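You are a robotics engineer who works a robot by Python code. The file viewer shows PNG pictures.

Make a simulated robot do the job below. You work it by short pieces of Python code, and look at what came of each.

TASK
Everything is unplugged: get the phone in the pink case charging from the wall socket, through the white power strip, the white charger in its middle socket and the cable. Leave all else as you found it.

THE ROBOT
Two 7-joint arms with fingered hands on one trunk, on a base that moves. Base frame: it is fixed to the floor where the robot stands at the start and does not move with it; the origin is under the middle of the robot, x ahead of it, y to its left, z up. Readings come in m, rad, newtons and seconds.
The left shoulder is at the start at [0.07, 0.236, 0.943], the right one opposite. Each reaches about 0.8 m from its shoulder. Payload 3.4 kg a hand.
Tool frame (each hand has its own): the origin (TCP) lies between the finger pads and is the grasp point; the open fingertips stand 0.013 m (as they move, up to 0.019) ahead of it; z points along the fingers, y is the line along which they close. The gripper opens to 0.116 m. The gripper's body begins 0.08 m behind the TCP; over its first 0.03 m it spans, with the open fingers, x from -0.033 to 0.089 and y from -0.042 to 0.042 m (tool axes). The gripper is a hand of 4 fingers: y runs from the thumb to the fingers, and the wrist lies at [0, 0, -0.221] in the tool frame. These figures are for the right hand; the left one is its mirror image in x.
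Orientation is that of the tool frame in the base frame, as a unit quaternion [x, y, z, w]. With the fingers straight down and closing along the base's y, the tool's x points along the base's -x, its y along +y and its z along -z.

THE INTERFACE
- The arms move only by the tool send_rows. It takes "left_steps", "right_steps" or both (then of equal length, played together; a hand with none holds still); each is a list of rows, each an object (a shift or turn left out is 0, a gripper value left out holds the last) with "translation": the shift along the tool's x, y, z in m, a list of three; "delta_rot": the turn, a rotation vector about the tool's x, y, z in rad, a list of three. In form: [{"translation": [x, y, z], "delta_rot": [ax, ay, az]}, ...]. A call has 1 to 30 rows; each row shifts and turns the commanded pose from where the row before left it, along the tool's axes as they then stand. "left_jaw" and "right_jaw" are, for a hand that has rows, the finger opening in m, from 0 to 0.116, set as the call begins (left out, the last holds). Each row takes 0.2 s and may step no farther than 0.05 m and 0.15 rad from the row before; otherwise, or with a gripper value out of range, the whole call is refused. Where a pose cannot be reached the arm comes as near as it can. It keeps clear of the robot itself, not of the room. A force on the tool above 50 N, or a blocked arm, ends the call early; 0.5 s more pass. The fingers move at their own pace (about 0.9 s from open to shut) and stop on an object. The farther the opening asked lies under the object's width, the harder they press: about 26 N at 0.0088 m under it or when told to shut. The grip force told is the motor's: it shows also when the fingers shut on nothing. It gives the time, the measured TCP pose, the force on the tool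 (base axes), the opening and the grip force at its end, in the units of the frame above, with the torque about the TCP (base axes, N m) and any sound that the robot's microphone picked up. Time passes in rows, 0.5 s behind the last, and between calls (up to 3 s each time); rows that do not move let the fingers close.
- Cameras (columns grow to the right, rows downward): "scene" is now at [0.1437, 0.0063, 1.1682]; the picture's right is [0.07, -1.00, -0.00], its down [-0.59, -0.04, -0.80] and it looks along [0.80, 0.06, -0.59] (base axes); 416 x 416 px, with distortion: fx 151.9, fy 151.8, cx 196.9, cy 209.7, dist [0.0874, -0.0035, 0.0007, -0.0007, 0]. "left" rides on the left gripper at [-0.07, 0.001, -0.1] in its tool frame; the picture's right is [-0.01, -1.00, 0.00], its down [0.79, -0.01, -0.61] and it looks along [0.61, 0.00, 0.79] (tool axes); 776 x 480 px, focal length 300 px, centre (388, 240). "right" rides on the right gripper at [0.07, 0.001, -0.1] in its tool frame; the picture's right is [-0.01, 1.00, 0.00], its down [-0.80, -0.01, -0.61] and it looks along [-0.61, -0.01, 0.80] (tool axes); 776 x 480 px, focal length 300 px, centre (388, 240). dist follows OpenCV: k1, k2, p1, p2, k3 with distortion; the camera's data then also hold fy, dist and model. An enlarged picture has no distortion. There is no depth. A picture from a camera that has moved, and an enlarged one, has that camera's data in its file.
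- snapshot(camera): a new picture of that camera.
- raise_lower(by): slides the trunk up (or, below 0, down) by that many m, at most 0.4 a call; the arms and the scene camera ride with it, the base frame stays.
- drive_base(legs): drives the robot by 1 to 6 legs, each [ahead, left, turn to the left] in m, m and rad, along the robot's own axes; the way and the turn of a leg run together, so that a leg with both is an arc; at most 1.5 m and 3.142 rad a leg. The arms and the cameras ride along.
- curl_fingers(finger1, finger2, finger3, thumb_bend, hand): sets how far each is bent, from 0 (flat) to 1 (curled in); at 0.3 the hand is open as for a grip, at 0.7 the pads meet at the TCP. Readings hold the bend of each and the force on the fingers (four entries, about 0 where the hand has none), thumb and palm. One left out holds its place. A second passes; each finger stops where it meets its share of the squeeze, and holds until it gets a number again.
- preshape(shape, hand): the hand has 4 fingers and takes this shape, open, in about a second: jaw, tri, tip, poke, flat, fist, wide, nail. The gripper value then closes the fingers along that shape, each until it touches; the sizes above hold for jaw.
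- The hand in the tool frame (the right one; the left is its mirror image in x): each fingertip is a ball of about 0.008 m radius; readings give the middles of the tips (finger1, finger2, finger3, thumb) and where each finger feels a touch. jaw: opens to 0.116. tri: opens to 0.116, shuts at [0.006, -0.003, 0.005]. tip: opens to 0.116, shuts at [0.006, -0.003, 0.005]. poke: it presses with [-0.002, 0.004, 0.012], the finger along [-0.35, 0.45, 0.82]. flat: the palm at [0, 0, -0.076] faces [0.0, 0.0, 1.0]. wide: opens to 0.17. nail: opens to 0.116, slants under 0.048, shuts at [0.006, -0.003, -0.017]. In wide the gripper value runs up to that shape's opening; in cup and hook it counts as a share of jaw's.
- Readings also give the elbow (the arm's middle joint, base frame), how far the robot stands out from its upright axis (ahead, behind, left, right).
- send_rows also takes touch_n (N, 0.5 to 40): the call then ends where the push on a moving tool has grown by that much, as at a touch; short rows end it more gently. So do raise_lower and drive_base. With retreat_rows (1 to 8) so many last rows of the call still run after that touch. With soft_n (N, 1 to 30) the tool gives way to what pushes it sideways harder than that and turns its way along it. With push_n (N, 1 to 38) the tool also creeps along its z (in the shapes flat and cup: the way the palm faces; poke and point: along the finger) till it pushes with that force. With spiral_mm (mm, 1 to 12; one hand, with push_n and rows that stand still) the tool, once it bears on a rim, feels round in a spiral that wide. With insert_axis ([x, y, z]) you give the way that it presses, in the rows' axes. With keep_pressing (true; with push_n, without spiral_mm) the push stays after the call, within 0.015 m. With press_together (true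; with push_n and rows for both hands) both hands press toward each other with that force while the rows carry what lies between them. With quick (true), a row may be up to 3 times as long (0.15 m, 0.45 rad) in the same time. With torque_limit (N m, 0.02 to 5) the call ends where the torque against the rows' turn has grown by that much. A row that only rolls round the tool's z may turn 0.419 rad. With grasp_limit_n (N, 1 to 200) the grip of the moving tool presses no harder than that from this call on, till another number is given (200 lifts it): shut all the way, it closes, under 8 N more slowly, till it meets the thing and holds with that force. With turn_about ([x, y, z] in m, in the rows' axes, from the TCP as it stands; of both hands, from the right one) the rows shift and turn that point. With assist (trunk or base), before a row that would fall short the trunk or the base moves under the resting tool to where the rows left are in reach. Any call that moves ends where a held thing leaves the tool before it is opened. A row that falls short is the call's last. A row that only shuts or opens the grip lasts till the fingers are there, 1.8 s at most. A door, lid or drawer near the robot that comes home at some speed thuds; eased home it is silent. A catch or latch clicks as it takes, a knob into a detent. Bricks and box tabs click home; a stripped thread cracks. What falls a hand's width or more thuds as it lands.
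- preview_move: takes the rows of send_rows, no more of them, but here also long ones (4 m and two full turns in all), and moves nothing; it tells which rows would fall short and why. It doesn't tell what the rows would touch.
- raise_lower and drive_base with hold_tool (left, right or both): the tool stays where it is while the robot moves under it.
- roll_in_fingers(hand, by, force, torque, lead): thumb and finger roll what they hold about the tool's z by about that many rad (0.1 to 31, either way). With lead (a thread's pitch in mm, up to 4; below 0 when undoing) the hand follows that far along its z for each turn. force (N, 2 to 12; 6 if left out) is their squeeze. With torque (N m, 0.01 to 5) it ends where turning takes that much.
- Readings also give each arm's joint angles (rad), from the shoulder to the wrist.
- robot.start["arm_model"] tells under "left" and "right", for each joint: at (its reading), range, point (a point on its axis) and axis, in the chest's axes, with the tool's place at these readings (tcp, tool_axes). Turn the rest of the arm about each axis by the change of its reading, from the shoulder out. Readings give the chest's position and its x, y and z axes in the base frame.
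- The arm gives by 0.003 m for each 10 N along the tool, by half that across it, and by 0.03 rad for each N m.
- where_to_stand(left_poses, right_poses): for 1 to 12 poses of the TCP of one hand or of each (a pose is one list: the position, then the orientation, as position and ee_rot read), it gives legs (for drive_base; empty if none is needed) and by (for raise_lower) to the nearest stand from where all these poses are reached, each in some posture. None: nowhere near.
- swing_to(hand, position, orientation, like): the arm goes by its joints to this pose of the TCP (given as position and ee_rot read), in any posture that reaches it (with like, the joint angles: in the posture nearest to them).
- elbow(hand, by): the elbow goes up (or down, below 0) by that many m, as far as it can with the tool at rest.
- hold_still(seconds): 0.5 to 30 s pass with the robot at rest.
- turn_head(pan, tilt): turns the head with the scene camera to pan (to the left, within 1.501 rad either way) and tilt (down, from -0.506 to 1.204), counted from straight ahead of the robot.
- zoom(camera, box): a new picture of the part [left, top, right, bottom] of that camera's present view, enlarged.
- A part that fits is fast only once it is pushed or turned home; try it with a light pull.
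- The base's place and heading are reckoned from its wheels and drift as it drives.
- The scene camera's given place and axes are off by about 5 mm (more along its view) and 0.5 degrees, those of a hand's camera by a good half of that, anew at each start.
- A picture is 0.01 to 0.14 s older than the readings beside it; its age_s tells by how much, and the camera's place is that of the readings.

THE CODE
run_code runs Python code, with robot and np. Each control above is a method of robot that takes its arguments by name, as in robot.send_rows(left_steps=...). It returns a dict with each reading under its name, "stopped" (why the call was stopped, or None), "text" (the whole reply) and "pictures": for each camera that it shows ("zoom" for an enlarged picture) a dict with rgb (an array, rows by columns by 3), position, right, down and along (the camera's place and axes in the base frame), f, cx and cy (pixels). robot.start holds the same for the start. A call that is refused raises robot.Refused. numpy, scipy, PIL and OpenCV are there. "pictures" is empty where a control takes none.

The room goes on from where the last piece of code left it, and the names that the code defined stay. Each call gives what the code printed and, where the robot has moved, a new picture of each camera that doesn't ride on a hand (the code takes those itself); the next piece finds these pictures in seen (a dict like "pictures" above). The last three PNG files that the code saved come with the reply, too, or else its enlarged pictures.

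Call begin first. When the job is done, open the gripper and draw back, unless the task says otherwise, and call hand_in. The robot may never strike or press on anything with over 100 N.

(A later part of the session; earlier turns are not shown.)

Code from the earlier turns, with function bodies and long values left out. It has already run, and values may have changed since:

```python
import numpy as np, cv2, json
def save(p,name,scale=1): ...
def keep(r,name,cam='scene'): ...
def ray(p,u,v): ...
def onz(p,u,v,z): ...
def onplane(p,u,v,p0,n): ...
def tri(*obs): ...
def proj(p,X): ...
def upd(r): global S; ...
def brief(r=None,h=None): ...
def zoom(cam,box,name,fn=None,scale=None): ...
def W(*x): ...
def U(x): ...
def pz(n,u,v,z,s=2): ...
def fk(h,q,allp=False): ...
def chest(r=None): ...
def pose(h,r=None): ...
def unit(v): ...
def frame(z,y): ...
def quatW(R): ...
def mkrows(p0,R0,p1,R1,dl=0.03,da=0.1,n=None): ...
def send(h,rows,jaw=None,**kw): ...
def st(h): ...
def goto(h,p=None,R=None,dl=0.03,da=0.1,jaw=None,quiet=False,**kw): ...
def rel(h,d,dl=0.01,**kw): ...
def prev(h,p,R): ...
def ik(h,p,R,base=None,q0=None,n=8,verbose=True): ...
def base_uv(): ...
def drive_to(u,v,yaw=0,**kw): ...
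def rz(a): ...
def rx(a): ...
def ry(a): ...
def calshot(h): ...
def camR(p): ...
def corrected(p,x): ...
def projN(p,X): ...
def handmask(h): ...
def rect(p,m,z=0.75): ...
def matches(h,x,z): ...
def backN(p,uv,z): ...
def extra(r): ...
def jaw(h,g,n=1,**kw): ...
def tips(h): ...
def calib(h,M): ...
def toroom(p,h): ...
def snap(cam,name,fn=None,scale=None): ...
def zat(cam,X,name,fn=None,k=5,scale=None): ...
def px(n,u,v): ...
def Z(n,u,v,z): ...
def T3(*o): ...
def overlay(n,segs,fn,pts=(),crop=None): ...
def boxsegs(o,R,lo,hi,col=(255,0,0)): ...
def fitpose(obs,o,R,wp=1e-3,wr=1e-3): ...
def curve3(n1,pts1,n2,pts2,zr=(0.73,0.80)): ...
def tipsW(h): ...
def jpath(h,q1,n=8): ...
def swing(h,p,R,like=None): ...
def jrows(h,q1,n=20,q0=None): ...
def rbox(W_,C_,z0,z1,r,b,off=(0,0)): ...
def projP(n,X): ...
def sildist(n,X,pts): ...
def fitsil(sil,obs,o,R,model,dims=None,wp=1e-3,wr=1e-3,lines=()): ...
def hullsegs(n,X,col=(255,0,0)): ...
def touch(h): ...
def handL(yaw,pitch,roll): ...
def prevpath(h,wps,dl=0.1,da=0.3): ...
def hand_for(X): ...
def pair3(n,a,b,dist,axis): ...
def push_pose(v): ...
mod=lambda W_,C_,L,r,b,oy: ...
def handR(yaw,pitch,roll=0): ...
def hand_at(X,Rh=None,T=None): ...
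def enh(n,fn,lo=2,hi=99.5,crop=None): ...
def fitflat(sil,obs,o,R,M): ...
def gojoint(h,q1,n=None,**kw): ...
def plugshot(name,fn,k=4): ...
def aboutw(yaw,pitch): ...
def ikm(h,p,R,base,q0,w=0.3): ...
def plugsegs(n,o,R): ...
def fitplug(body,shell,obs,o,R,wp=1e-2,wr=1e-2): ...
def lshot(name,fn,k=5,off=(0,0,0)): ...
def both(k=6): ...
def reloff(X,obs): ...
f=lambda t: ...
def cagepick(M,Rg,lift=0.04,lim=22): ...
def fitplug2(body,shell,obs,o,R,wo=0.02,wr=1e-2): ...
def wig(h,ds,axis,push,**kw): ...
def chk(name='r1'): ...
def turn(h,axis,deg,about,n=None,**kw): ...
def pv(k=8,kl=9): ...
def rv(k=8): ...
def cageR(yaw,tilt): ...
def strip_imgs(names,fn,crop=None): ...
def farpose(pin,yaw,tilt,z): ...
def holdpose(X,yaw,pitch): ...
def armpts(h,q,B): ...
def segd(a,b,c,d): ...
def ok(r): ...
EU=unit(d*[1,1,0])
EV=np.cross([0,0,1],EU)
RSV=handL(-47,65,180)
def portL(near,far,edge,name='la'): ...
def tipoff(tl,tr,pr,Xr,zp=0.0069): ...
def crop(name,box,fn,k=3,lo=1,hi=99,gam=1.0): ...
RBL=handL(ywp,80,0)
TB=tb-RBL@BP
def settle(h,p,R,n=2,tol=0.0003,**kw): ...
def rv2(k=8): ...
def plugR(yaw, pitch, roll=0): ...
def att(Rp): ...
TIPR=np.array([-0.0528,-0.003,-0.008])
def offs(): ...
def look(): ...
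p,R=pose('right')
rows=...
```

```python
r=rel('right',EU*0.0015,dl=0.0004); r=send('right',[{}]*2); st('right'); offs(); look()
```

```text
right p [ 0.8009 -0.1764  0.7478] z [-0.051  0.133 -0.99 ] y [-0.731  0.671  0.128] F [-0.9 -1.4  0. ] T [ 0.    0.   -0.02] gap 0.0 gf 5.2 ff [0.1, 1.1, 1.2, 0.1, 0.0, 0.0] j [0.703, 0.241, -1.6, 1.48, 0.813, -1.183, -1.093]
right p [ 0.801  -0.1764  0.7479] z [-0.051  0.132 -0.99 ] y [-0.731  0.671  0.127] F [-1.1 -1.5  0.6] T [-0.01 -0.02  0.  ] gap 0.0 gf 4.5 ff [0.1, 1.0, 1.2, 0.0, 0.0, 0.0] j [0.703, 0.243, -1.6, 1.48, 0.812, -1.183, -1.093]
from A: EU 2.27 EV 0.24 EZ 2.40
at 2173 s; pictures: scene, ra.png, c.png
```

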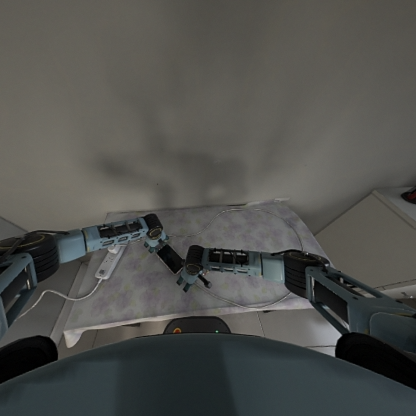

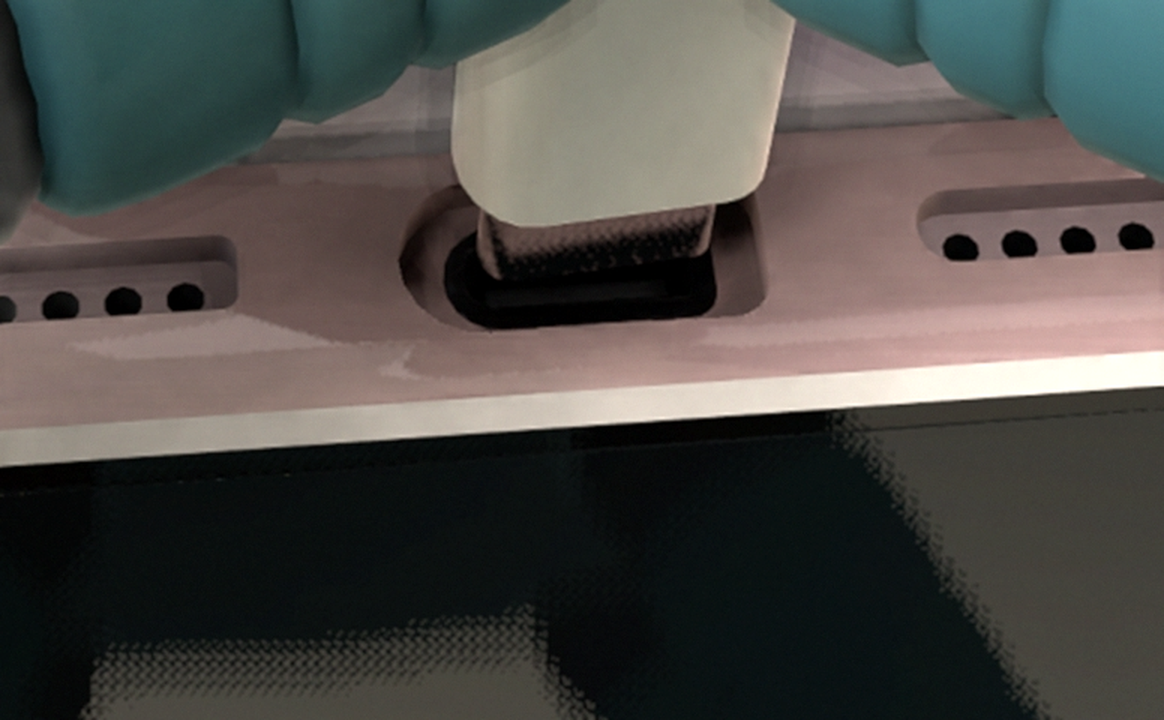

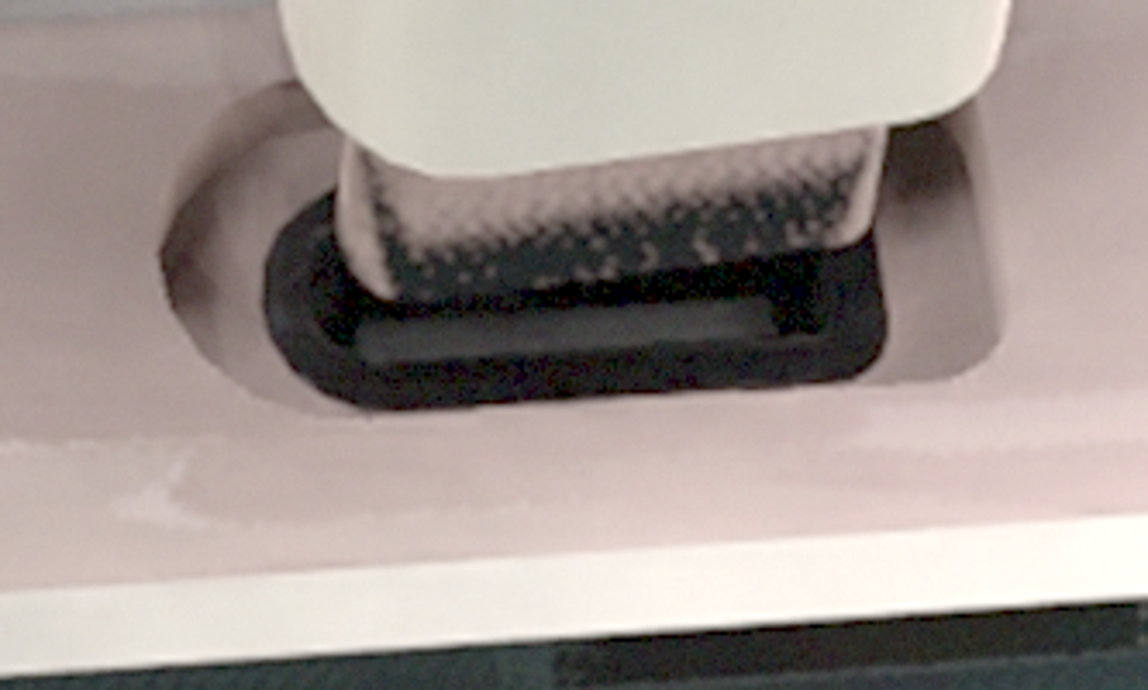

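```python
def left_to_view(T=np.array([0.752,-0.050,0.783])):
    pl,Rl=pose('left')
    r=goto('left',pl+EU*0.004+[0,0,0.001],Rl,dl=0.002,quiet=True)
    if ok(r): r=goto('left',pl+EU*0.006+[0,0,0.04],Rl,dl=0.01,quiet=True)
    if ok(r): r=goto('left',[0.90,0.02,0.90],handL(90,88,0),dl=0.025,da=0.08,quiet=True)
    if ok(r): r=goto('left',[0.80,-0.02,0.84],handL(-47,80,180),dl=0.025,da=0.08,quiet=True)
    if ok(r): r=goto('left',[0.785,-0.035,0.83],RSV,dl=0.015,quiet=True)
    if ok(r): r=goto('left',T,RSV,dl=0.012,quiet=True)
    print('left ok',ok(r)); st('left'); return r
def left_to_stop():
    r=goto('left',[0.785,-0.035,0.83],RSV,dl=0.012,quiet=True)
    if ok(r): r=goto('left',[0.80,-0.02,0.84],handL(-47,80,180),dl=0.015,quiet=True)
    if ok(r): r=goto('left',[0.90,0.02,0.90],handL(90,88,0),dl=0.025,da=0.08,quiet=True)
    if ok(r): r=goto('left',TB+EU*0.006+[0,0,0.04],RBL,dl=0.02,da=0.07,quiet=True)
    if ok(r): r=goto('left',TB+EU*0.005+[0,0,0.0005],RBL,dl=0.008,quiet=True,touch_n=4)
    print('left ok',ok(r)); st('left'); return r
st('left'); touch('left')
left_to_view(); st('right'); pv(9,9)
```

```text
left p [ 0.9699 -0.0184  0.7683] z [ 0.119  0.109 -0.987] y [-0.679  0.734 -0.   ] F [0.4 1.  3. ] T [-0.06  0.06 -0.03] gap 0.0283 gf 0.1 ff [0.0, 2.0, 0.6, 0.1, 0.1, 0.0] j [0.953, 0.609, -1.632, 1.41, 0.915, -1.133, -2.909]
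['left_touch: [-, [0.0233, 0.0244, 0.0108], [0.024, -0.024, 0.0071], -]']
left ok True
left p [ 0.7514 -0.0487  0.7824] z [ 0.282 -0.314 -0.907] y [-0.735 -0.678  0.007] F [ 0.4  0.2 -0.1] T [ 0.01 -0.02  0.  ] gap 0.0278 gf 0.1 ff [0.0, 0.0, 0.0, 0.0, 0.0, 0.0] j [0.347, 1.134, -1.534, 2.19, 0.099, -0.754, -0.799]
right p [ 0.8012 -0.176   0.7477] z [-0.051  0.132 -0.99 ] y [-0.731  0.671  0.127] F [ 0.7 -1.5 -0.3] T [0.02 0.04 0.01] gap 0.0 gf 5.4 ff [0.0, 0.8, 0.9, 0.0, 0.0, 0.0] j [0.703, 0.241, -1.599, 1.477, 0.815, -1.183, -1.094]
at 2184 s; pictures: scene, la.png, ra.png
```

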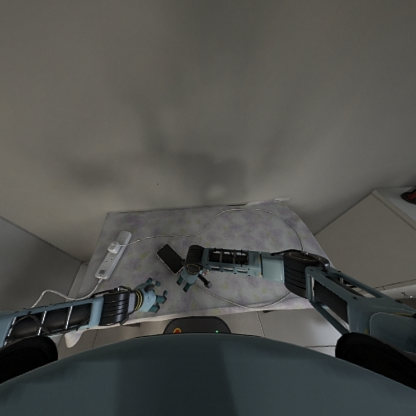

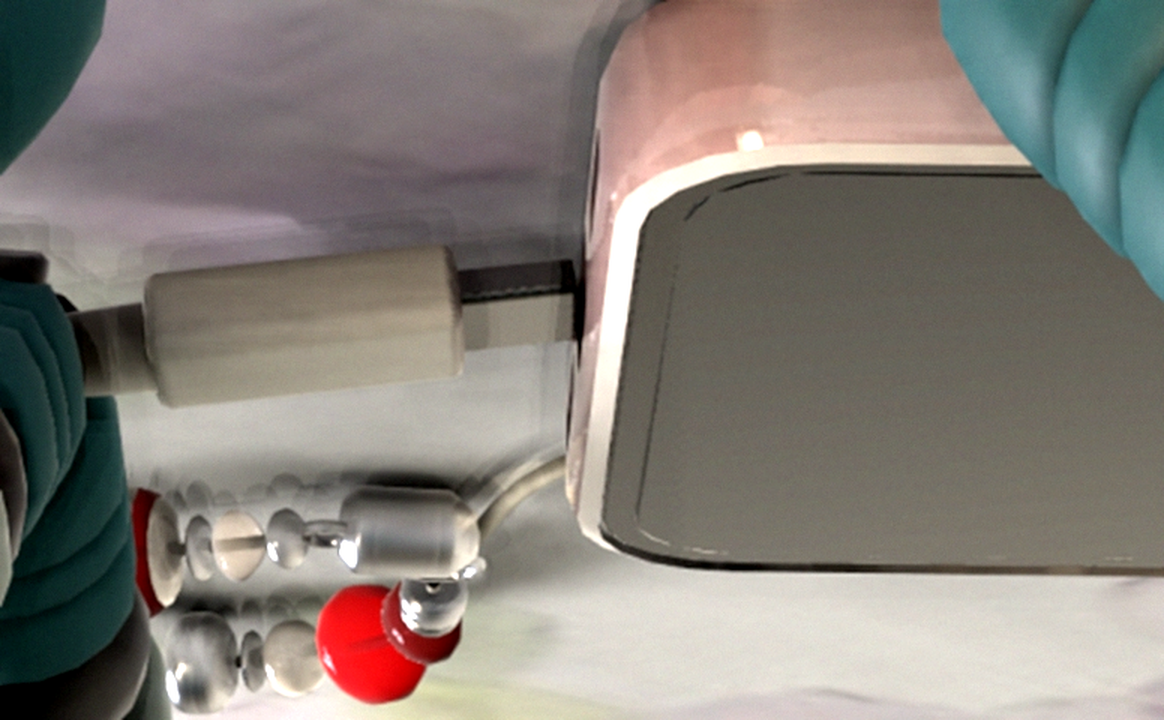

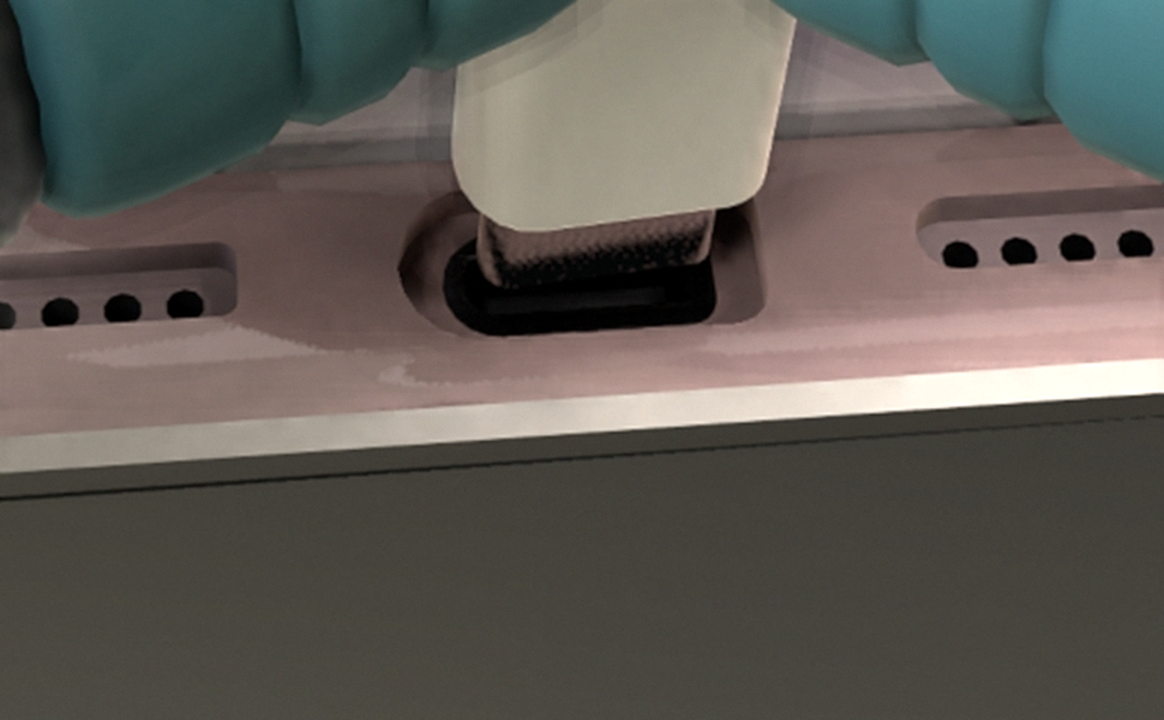

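```python
r=rel('right',EU*0.0004+np.array([0,0,-0.0016]),dl=0.0004); r=send('right',[{}]*2); st('right'); pv(9,9)
```

```text
right p [ 0.8008 -0.1732  0.7452] z [-0.051  0.133 -0.99 ] y [-0.731  0.671  0.128] F [ 0.3 -0.9  0.5] T [-0.02  0.02  0.03] gap 0.0 gf 5.2 ff [0.0, 0.9, 1.1, 0.0, 0.0, 0.0] j [0.702, 0.236, -1.6, 1.471, 0.813, -1.182, -1.094]
right p [ 0.8009 -0.1733  0.745 ] z [-0.051  0.132 -0.99 ] y [-0.731  0.671  0.127] F [-0.8 -0.4 -0.3] T [ 0.   -0.01 -0.01] gap 0.0 gf 4.7 ff [0.0, 0.8, 1.1, 0.0, 0.1, 0.0] j [0.702, 0.236, -1.6, 1.471, 0.813, -1.182, -1.094]
at 2186 s; pictures: scene, la.png, ra.png
```

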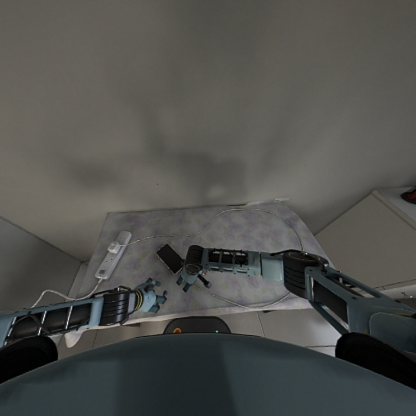

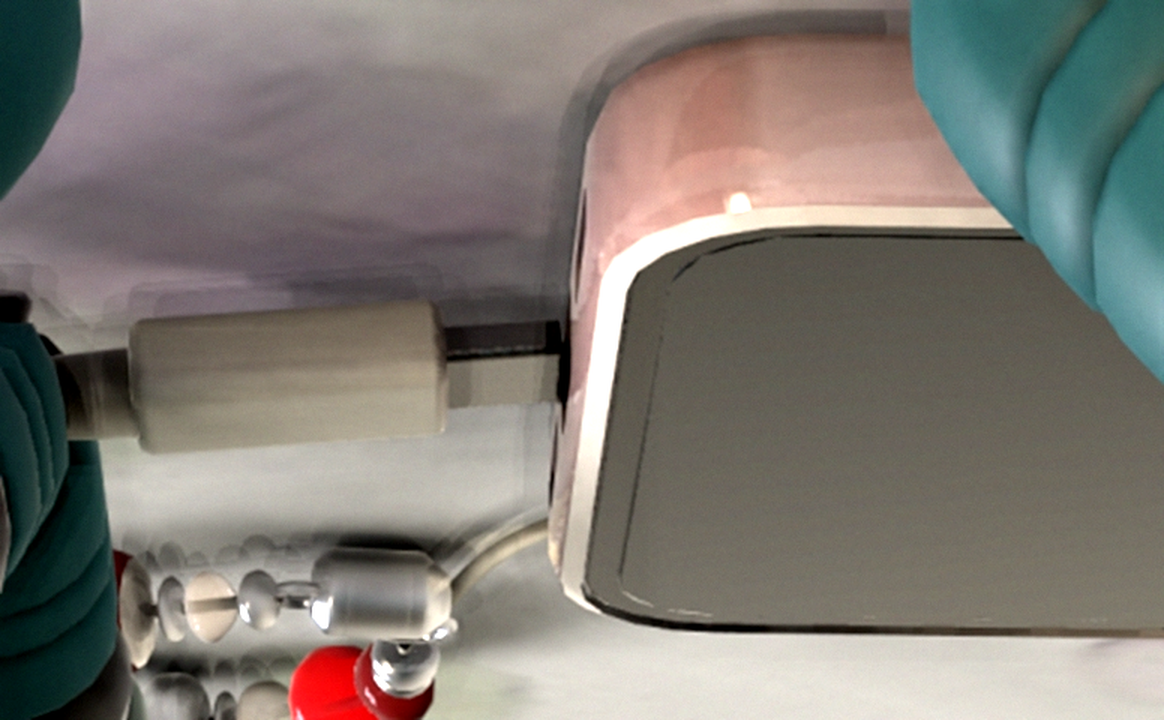

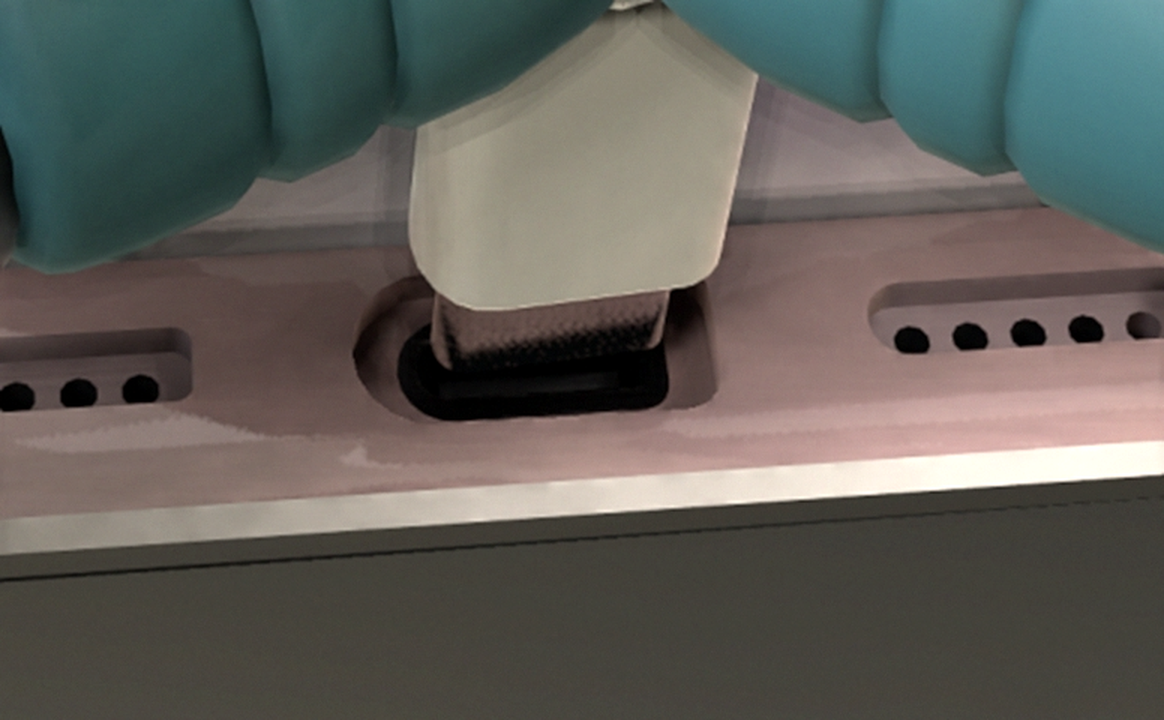

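```python
r=rel('right',EU*0.0002+np.array([0,0,-0.0018]),dl=0.0004); r=send('right',[{}]*3); st('right'); touch('right'); pv(9,9)
```

```text
right p [ 0.8005 -0.1737  0.7445] z [-0.048  0.128 -0.991] y [-0.73   0.673  0.123] F [ 0.4 -0.8  3.7] T [-0.06  0.01  0.  ] gap 0.0 gf 5.3 ff [0.0, 1.1, 1.0, 0.0, 0.1, 0.0] j [0.702, 0.232, -1.6, 1.463, 0.813, -1.178, -1.098]
right p [ 0.8004 -0.1735  0.7443] z [-0.048  0.128 -0.991] y [-0.73   0.673  0.123] F [ 1.1 -1.4  3.7] T [-0.04  0.07  0.  ] gap 0.0 gf 5.1 ff [0.0, 1.1, 1.2, 0.0, 0.0, 0.1] j [0.702, 0.232, -1.6, 1.461, 0.813, -1.178, -1.098]
['right_touch: [-, [-0.0224, 0.0011, -0.0133], [-0.0215, -0.0019, -0.0142], -]']
at 2188 s; pictures: scene, la.png, ra.png
```

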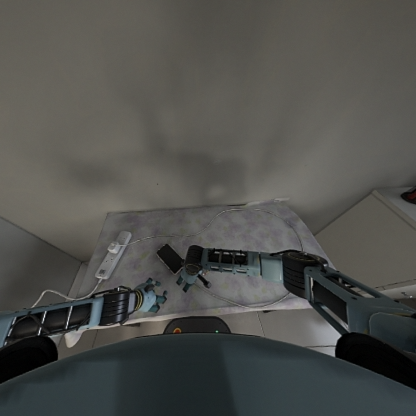

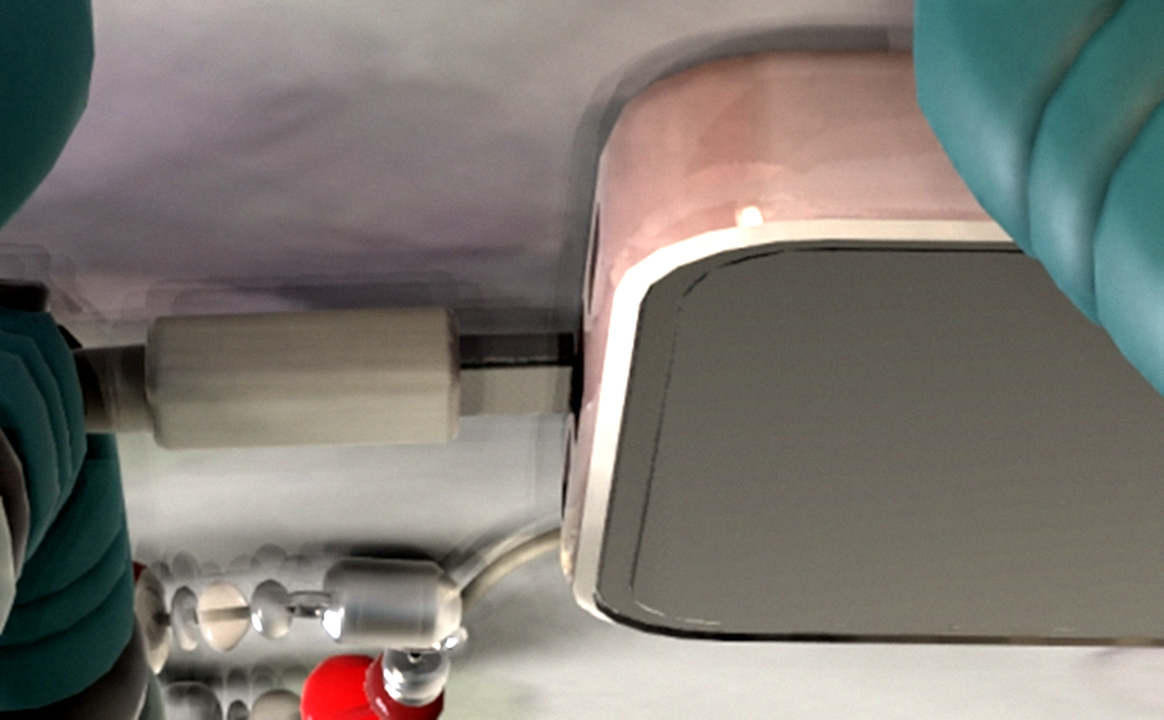

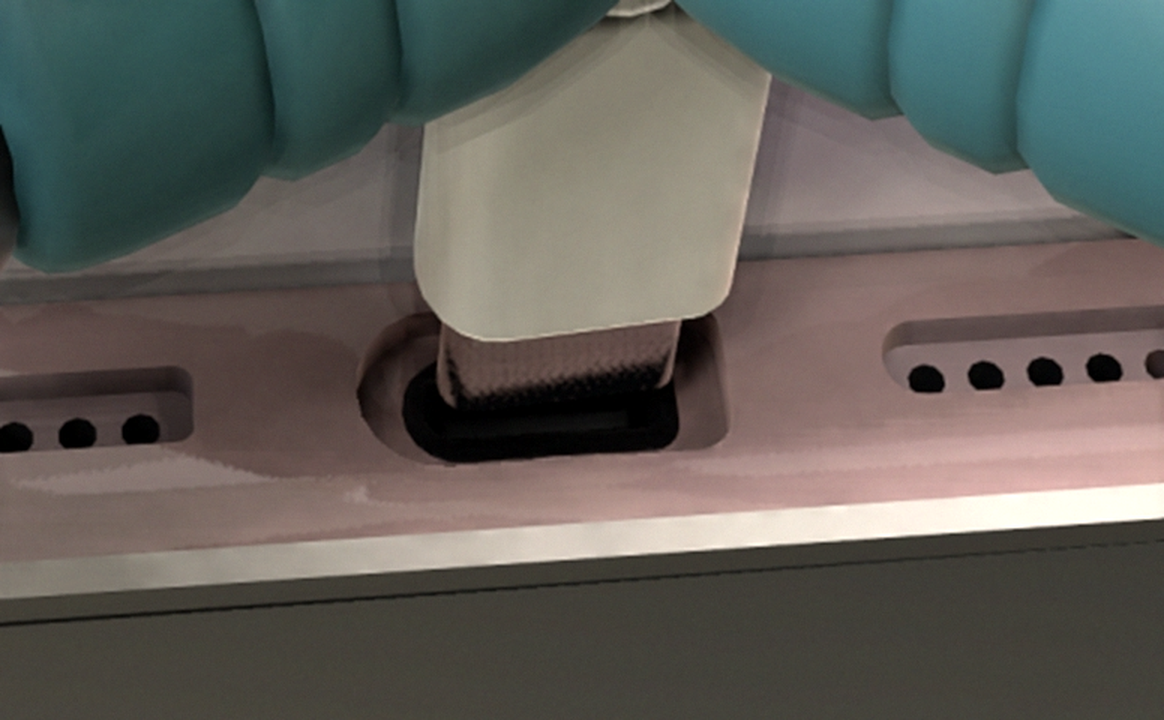

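```python
p,R=pose('right'); X=p+R@TIPR
for nm in ['la','ra']:
    print(nm,[ (projP(nm,X+1e-3*e)-projP(nm,X)).round(1) for e in (EU,EV,np.array([0,0,1.]))])
body={'la':[(175,317),(300,312),(435,306),(175,448),(300,446),(435,444),(146,381),(461,375)],
      'ra':[(424,135),(415,255),(768,90),(734,280),(500,341),(680,319),(430,308)]}
shell={'la':[(480,335),(560,333),(480,415),(555,413)],
       'ra':[(439,345),(678,340),(480,410),(640,391)]}
R0=plugR(43,2,-3); o0=X-R0[:,2]*0.0068
o,Rp=fitplug2(body,shell,[],o0,R0,wo=0.3)
print('yaw,pitch(down),roll(left up)',att(Rp))
# phone's own edge for reference
a=Z('ra',0,562,0.7605); b=Z('ra',1160,485,0.7605); d=b-a; print('phone yaw from rim',np.degrees(np.arctan2(d[1],d[0]))-90)
a=Z('la',720,640,0.7605); b=Z('la',1160,646,0.7605); d=b-a; print('phone yaw from far edge',np.degrees(np.arctan2(d[1],d[0])))
```

```text
la [array([16.4,  0.2]), array([ 0.5, -5.9]), array([ 0.1, 15.4])]
ra [array([-2.1, 16.1]), array([28.3, -1.9]), array([ 3.5, 25.2])]
res [-4.7 -2.2  1.1 -2.2 -1.6 -0.8  7.3  7.4 -0.1  2.9  0.   2.4 -1.  -3.3
 -2.7  1.2  1.6  0.6  0.1  3.3  0.6  2.9  1.8] off {'la': [2.0, -10.0], 'ra': [-4.0, 4.0]}
sd deg [0.2 0.3 0.5]
yaw,pitch(down),roll(left up) (np.float64(42.8), np.float64(1.9), np.float64(-2.7))
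phone yaw from rim 42.20501319957367
phone yaw from far edge 42.28063560680548
at 2188 s; pictures: none, as the robot has not moved
```

```python
p,R=pose('right')
rv_=R.T@(EV*np.radians(2.1)+EU*np.radians(2.0))
rows=[{'delta_rot':(rv_/4).tolist(),'translation':(R.T@(EU*0.0002)/4).tolist()}]*4+[{}]*3
r=send('right',rows,turn_about=[-0.022,-0.0005,-0.011]); st('right'); touch('right'); pv(9,9)
```

```text
right p [ 0.8001 -0.1738  0.7442] z [-0.102  0.135 -0.986] y [-0.723  0.67   0.167] F [-0.5  0.6  0.3] T [ 0.02  0.02 -0.03] gap 0.0 gf 5.1 ff [0.0, 1.0, 1.0, 0.0, 0.1, 0.0] j [0.703, 0.223, -1.581, 1.426, 0.883, -1.187, -1.15]
['right_touch: [-, [-0.0224, 0.0012, -0.0142], [-0.0223, -0.0012, -0.0139], -]']
at 2189 s; pictures: scene, la.png, ra.png
```

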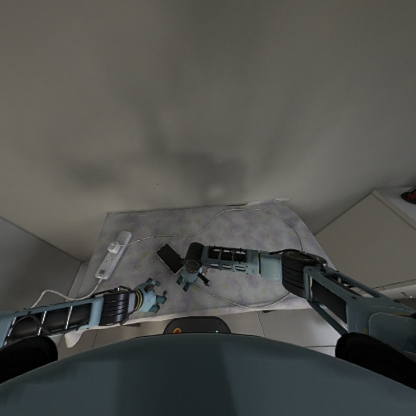

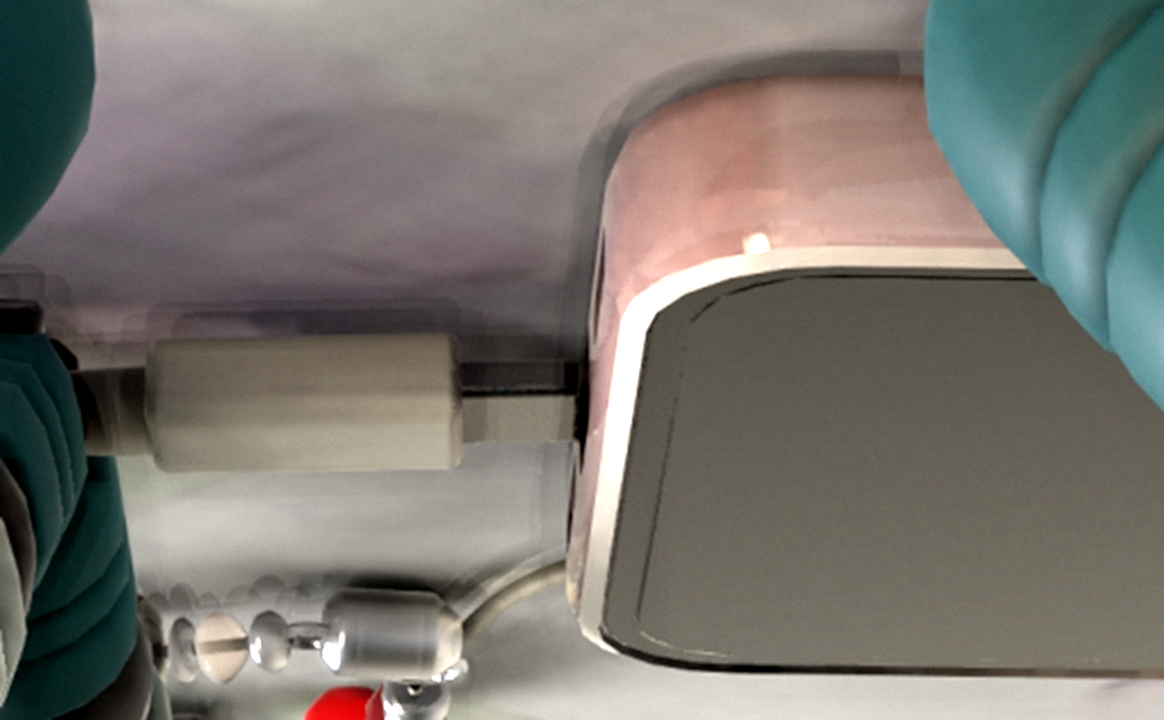

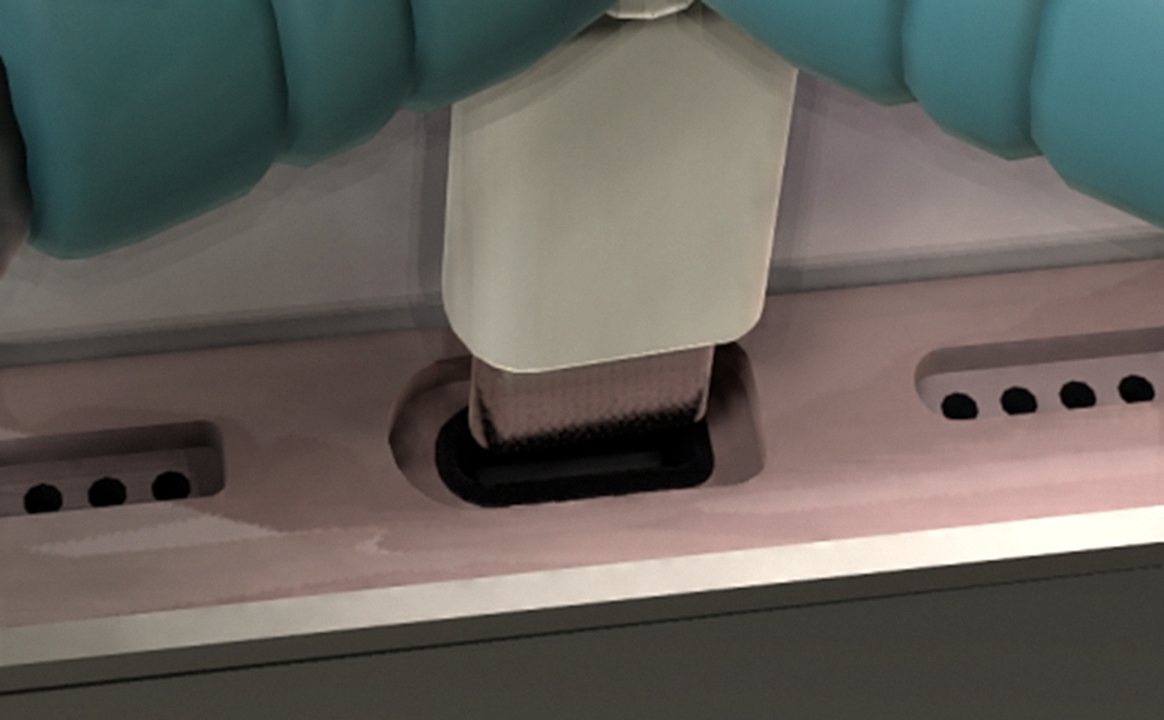

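```python
left_to_stop()
r=goto('left',np.array([0.9698,-0.0178,0.7682]),RBL,dl=0.001,touch_n=3); touch('left')
st('right'); look()
```

```text
left ok True
left p [ 0.9733 -0.0142  0.7715] z [ 0.127  0.115 -0.985] y [-0.676  0.737 -0.001] F [0.1 0.2 0.7] T [-0.01 -0.   -0.02] gap 0.0278 gf 0.1 ff [0.1, 0.1, 0.0, 0.1, 0.1, 0.0] j [0.967, 0.621, -1.634, 1.422, 0.915, -1.138, -2.915]
STOPPED: stopped in row 6 (left hand): the force on the tool changed by as much as was asked; the commanded pose now lies on the row's line, as far along as the tool got
  >> stopped in row 6 (left hand): the force on the tool changed by as much as was asked; the commanded pose now lies on the row's line, as far along as the tool got
left p [ 0.9715 -0.0153  0.7684] z [ 0.126  0.116 -0.985] y [-0.684  0.729 -0.002] F [-0.4 -0.5  0.5] T [-0.04  0.01 -0.01] gap 0.028 gf 0.0 ff [0.0, 0.0, 0.1, 0.1, 0.0, 0.0] j [0.96, 0.618, -1.634, 1.426, 0.909, -1.138, -2.897]
   err [0.0017 0.0025 0.0002] [-0.003  0.     0.004]
[]
right p [ 0.8003 -0.1736  0.7431] z [-0.102  0.135 -0.986] y [-0.724  0.669  0.167] F [ 0.  -0.2  0.7] T [-0.03  0.    0.01] gap 0.0 gf 7.1 ff [0.0, 1.8, 1.4, 0.0, 0.0, 0.1] j [0.705, 0.227, -1.58, 1.44, 0.881, -1.194, -1.143]
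at 2201 s; pictures: scene, ra.png, c.png
```

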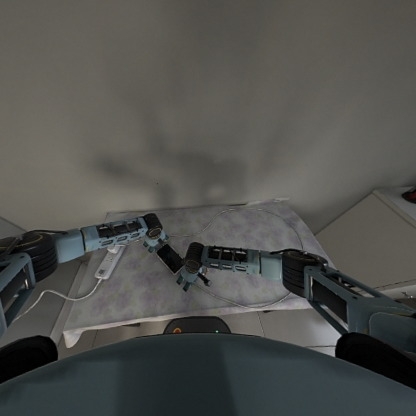

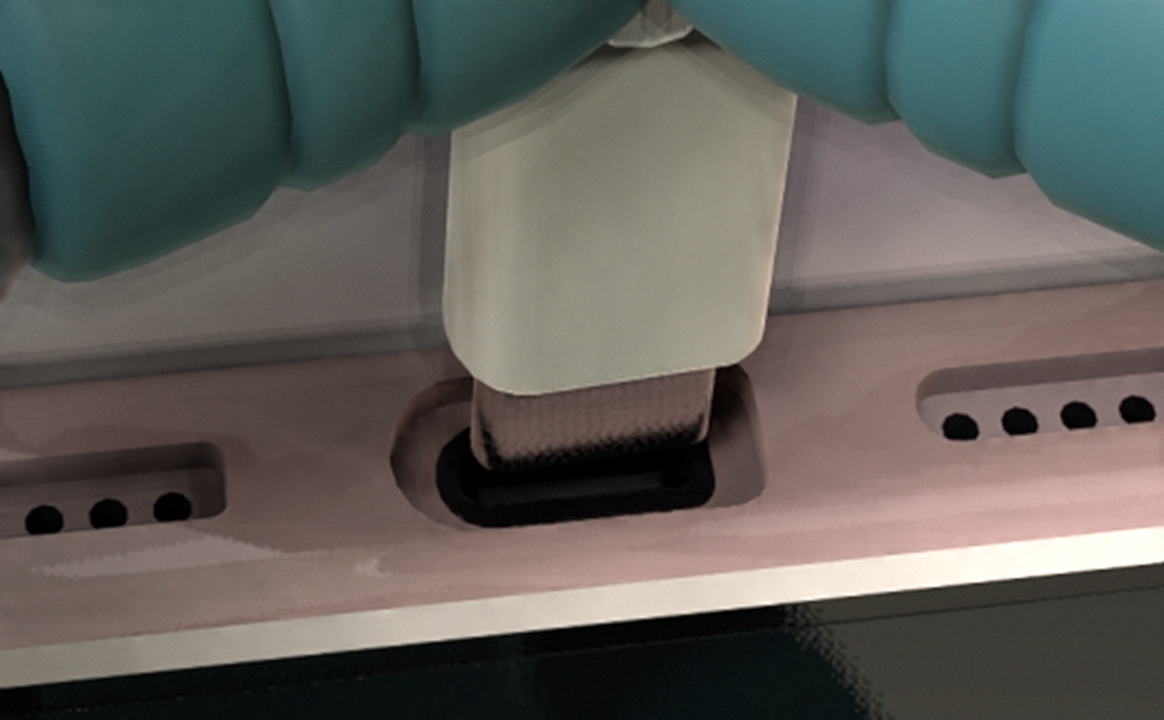

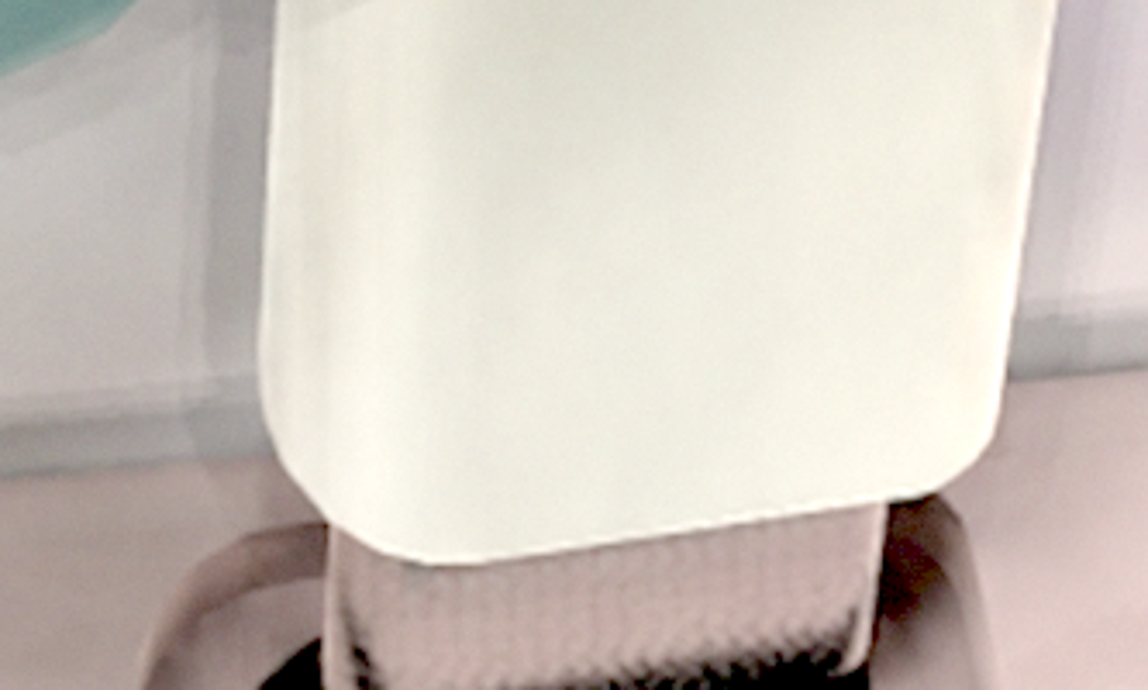

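```python
EU=np.array([np.cos(np.radians(42.4)),np.sin(np.radians(42.4)),0]); EV=np.array([-EU[1],EU[0],0])
def look(k=8):
    p,R=pose('right'); zat('right',p+R@np.array([-0.044,-0.002,-0.009]),'ra','ra.png',k=k); enh('ra','ra.png',0.5,99.5)
pA,RA=pose('right')
r=wig('right',[(0,0,0)]*5,EU,4); offs(); touch('right'); st('left'); touch('left'); look()
```

```text
right p [ 0.8031 -0.1725  0.7449] z [-0.101  0.138 -0.985] y [-0.723  0.67   0.168] F [-2.1 -2.1  1.3] T [ 0.04 -0.05  0.02] gap 0.0 gf 5.0 ff [0.0, 2.2, 1.6, 0.0, 0.0, 0.1] j [0.709, 0.22, -1.578, 1.429, 0.885, -1.194, -1.147]
moved mm [2.8 1.  1.8]
from A: EU 2.74 EV -1.08 EZ 1.80
['right_touch: [-, [-0.0218, 0.0024, -0.0135], [-0.0219, -0.0026, -0.0136], -]']
left p [ 0.9717 -0.015   0.7684] z [ 0.126  0.116 -0.985] y [-0.684  0.729 -0.002] F [0.6 1.2 0.5] T [-0.02 -0.02 -0.04] gap 0.0277 gf 0.0 ff [0.0, 1.2, 0.6, 0.0, 0.0, 0.0] j [0.96, 0.618, -1.634, 1.424, 0.909, -1.138, -2.899]
['left_touch: [-, [0.0265, 0.0241, 0.0027], [0.0256, -0.0243, 0.0011], -]']
at 2203 s; pictures: scene, ra.png
```

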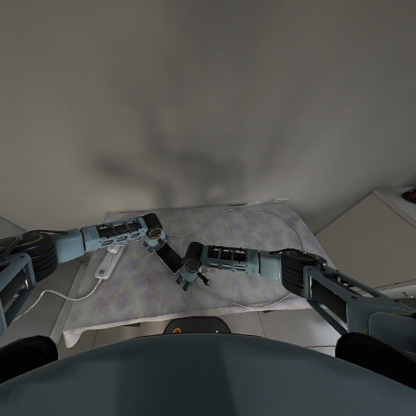

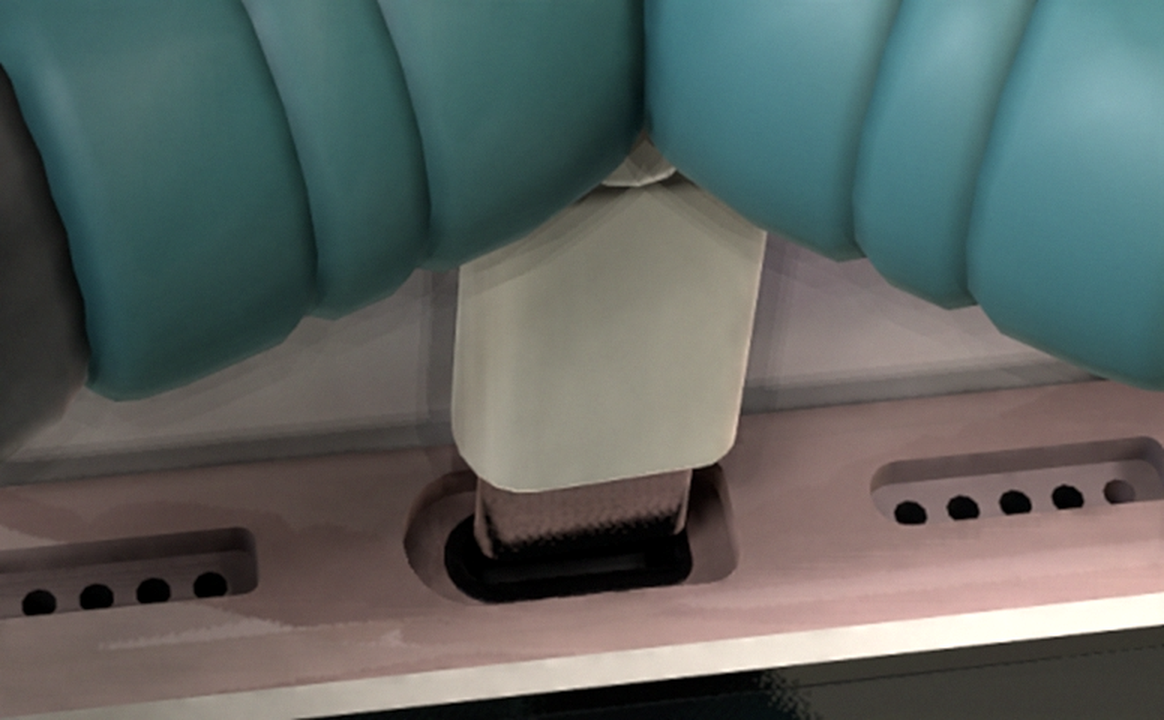

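```python
r=wig('right',[(0,0,0)]*6,EU,8); offs(); touch('right'); st('left'); look()
```

```text
right p [ 0.8054 -0.1718  0.7422] z [-0.102  0.135 -0.986] y [-0.723  0.67   0.167] F [-3.8 -3.9  0.8] T [ 0.07 -0.11  0.01] gap 0.0 gf 5.1 ff [0.1, 2.1, 1.9, 0.0, 0.1, 0.0] j [0.71, 0.211, -1.576, 1.415, 0.888, -1.194, -1.154]
moved mm [ 2.3  0.8 -2.7]
from A: EU 4.94 EV -2.08 EZ -0.90
['right_touch: [-, [-0.0217, 0.0026, -0.014], [-0.0223, -0.003, -0.0134], -]']
left p [ 0.9716 -0.0148  0.7681] z [ 0.128  0.117 -0.985] y [-0.682  0.731 -0.002] F [3.4 3.3 1.2] T [-0.03 -0.03 -0.07] gap 0.0273 gf 0.1 ff [0.0, 3.5, 2.1, 0.1, 0.1, 0.0] j [0.96, 0.616, -1.634, 1.419, 0.909, -1.138, -2.901]
at 2205 s; pictures: scene, ra.png
```

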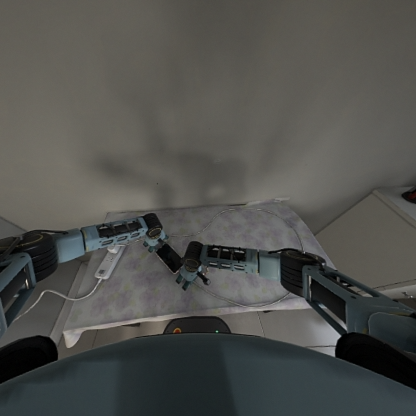

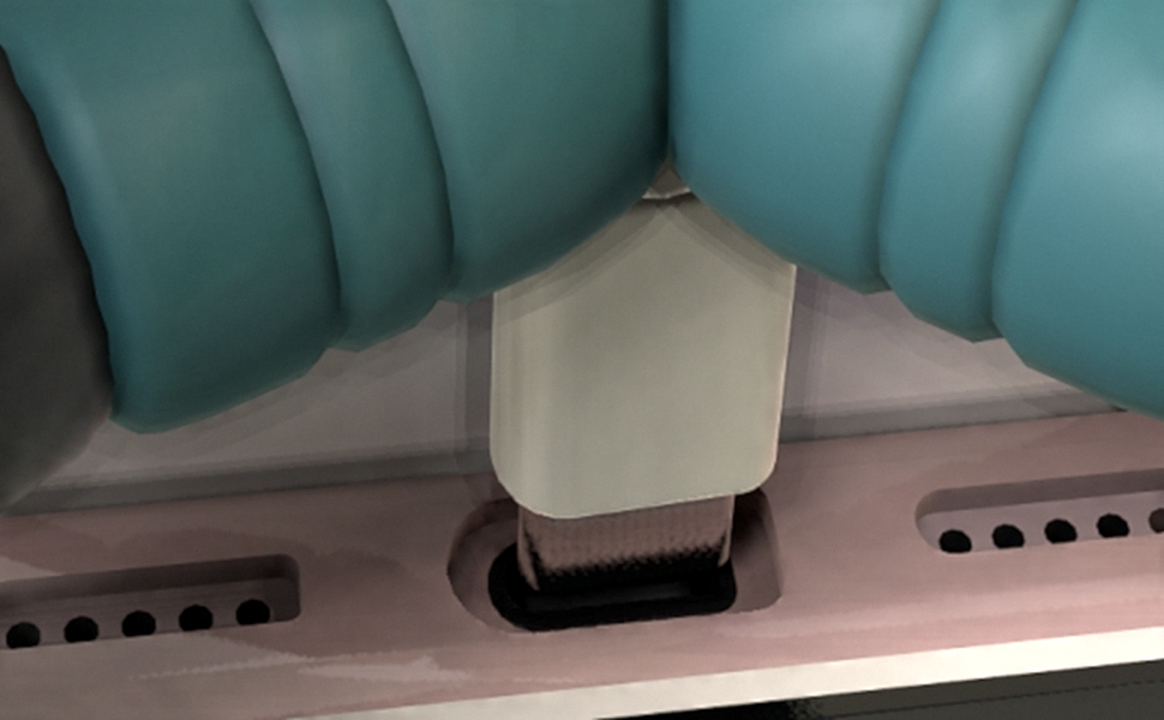

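```python
e=EV*0.2
r=wig('right',[tuple(e)]*4+[(0,0,0)]*4,EU,12); offs(); touch('right'); st('left'); look()
```

```text
right p [ 0.8071 -0.168   0.7419] z [-0.102  0.135 -0.986] y [-0.723  0.67   0.167] F [-5.8 -6.5  2.1] T [ 0.09 -0.02 -0.02] gap 0.0 gf 4.7 ff [0.0, 2.6, 1.4, 0.1, 0.1, 0.1] j [0.71, 0.199, -1.573, 1.398, 0.892, -1.192, -1.159]
moved mm [ 1.7  3.8 -0.3]
from A: EU 8.76 EV -0.43 EZ -1.20
['right_touch: [-, [-0.021, 0.0022, -0.0133], [-0.0212, -0.0015, -0.0142], -]']
left p [ 0.9715 -0.0135  0.7675] z [ 0.128  0.117 -0.985] y [-0.681  0.732 -0.002] F [5.7 5.4 1.9] T [ 0.01 -0.05 -0.2 ] gap 0.0279 gf 0.0 ff [0.0, 7.8, 0.7, 0.0, 0.0, 0.0] j [0.96, 0.618, -1.635, 1.417, 0.908, -1.136, -2.906]
at 2207 s; pictures: scene, ra.png
```

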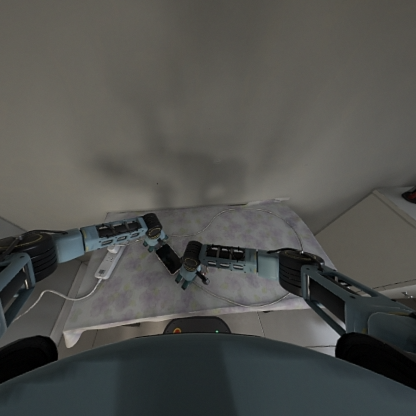

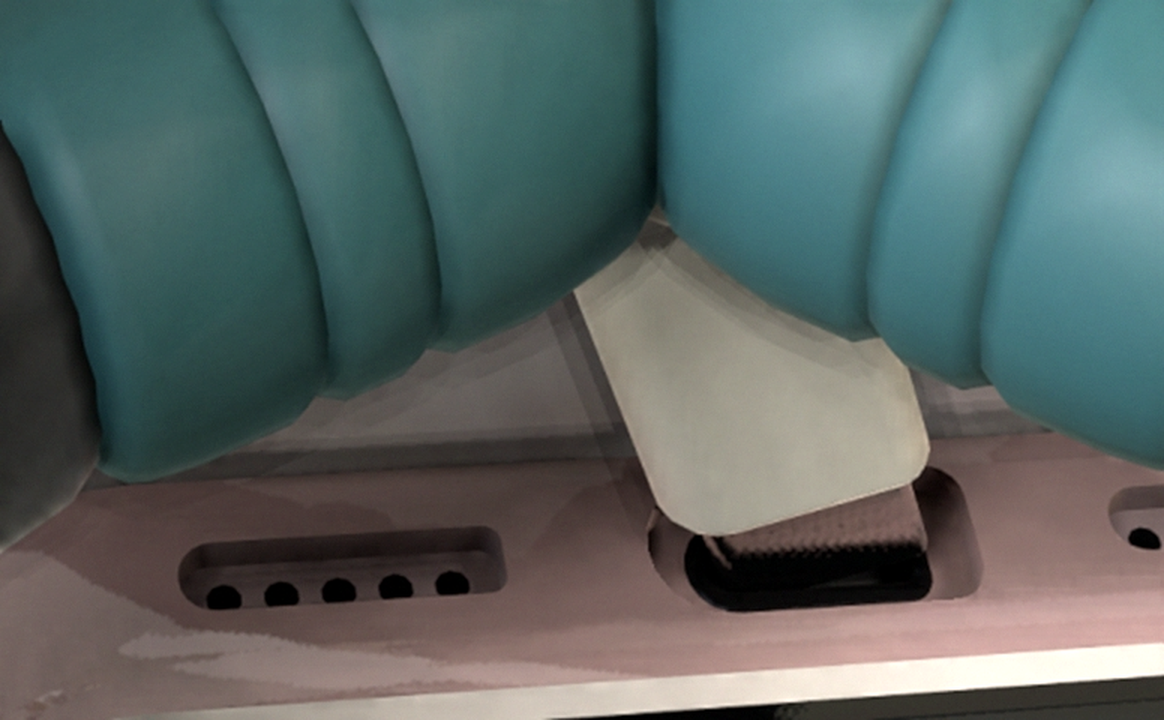

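```python
r=wig('right',[(0,0,0)]*6,EU,2.5); offs(); touch('right'); st('left'); look(6)
```

```text
right p [ 0.8065 -0.1695  0.7433] z [-0.101  0.138 -0.985] y [-0.723  0.67   0.168] F [-2.9 -3.4  0.6] T [ 0.02 -0.02  0.01] gap 0.0 gf 5.2 ff [0.0, 2.0, 0.7, 0.1, 0.0, 0.1] j [0.709, 0.204, -1.574, 1.41, 0.888, -1.194, -1.154]
moved mm [-0.6 -1.5  1.4]
from A: EU 7.26 EV -1.15 EZ 0.20
['right_touch: [-, [-0.0217, 0.0016, -0.0129], [-0.0219, -0.0022, -0.0138], -]']
left p [ 0.9724 -0.0148  0.7683] z [ 0.128  0.117 -0.985] y [-0.681  0.732 -0.002] F [2.8 4.2 1.2] T [ 0.05 -0.01 -0.14] gap 0.0276 gf 0.0 ff [0.0, 6.1, 0.1, 0.0, 0.1, 0.0] j [0.962, 0.618, -1.635, 1.421, 0.909, -1.138, -2.904]
at 2209 s; pictures: scene, ra.png
```

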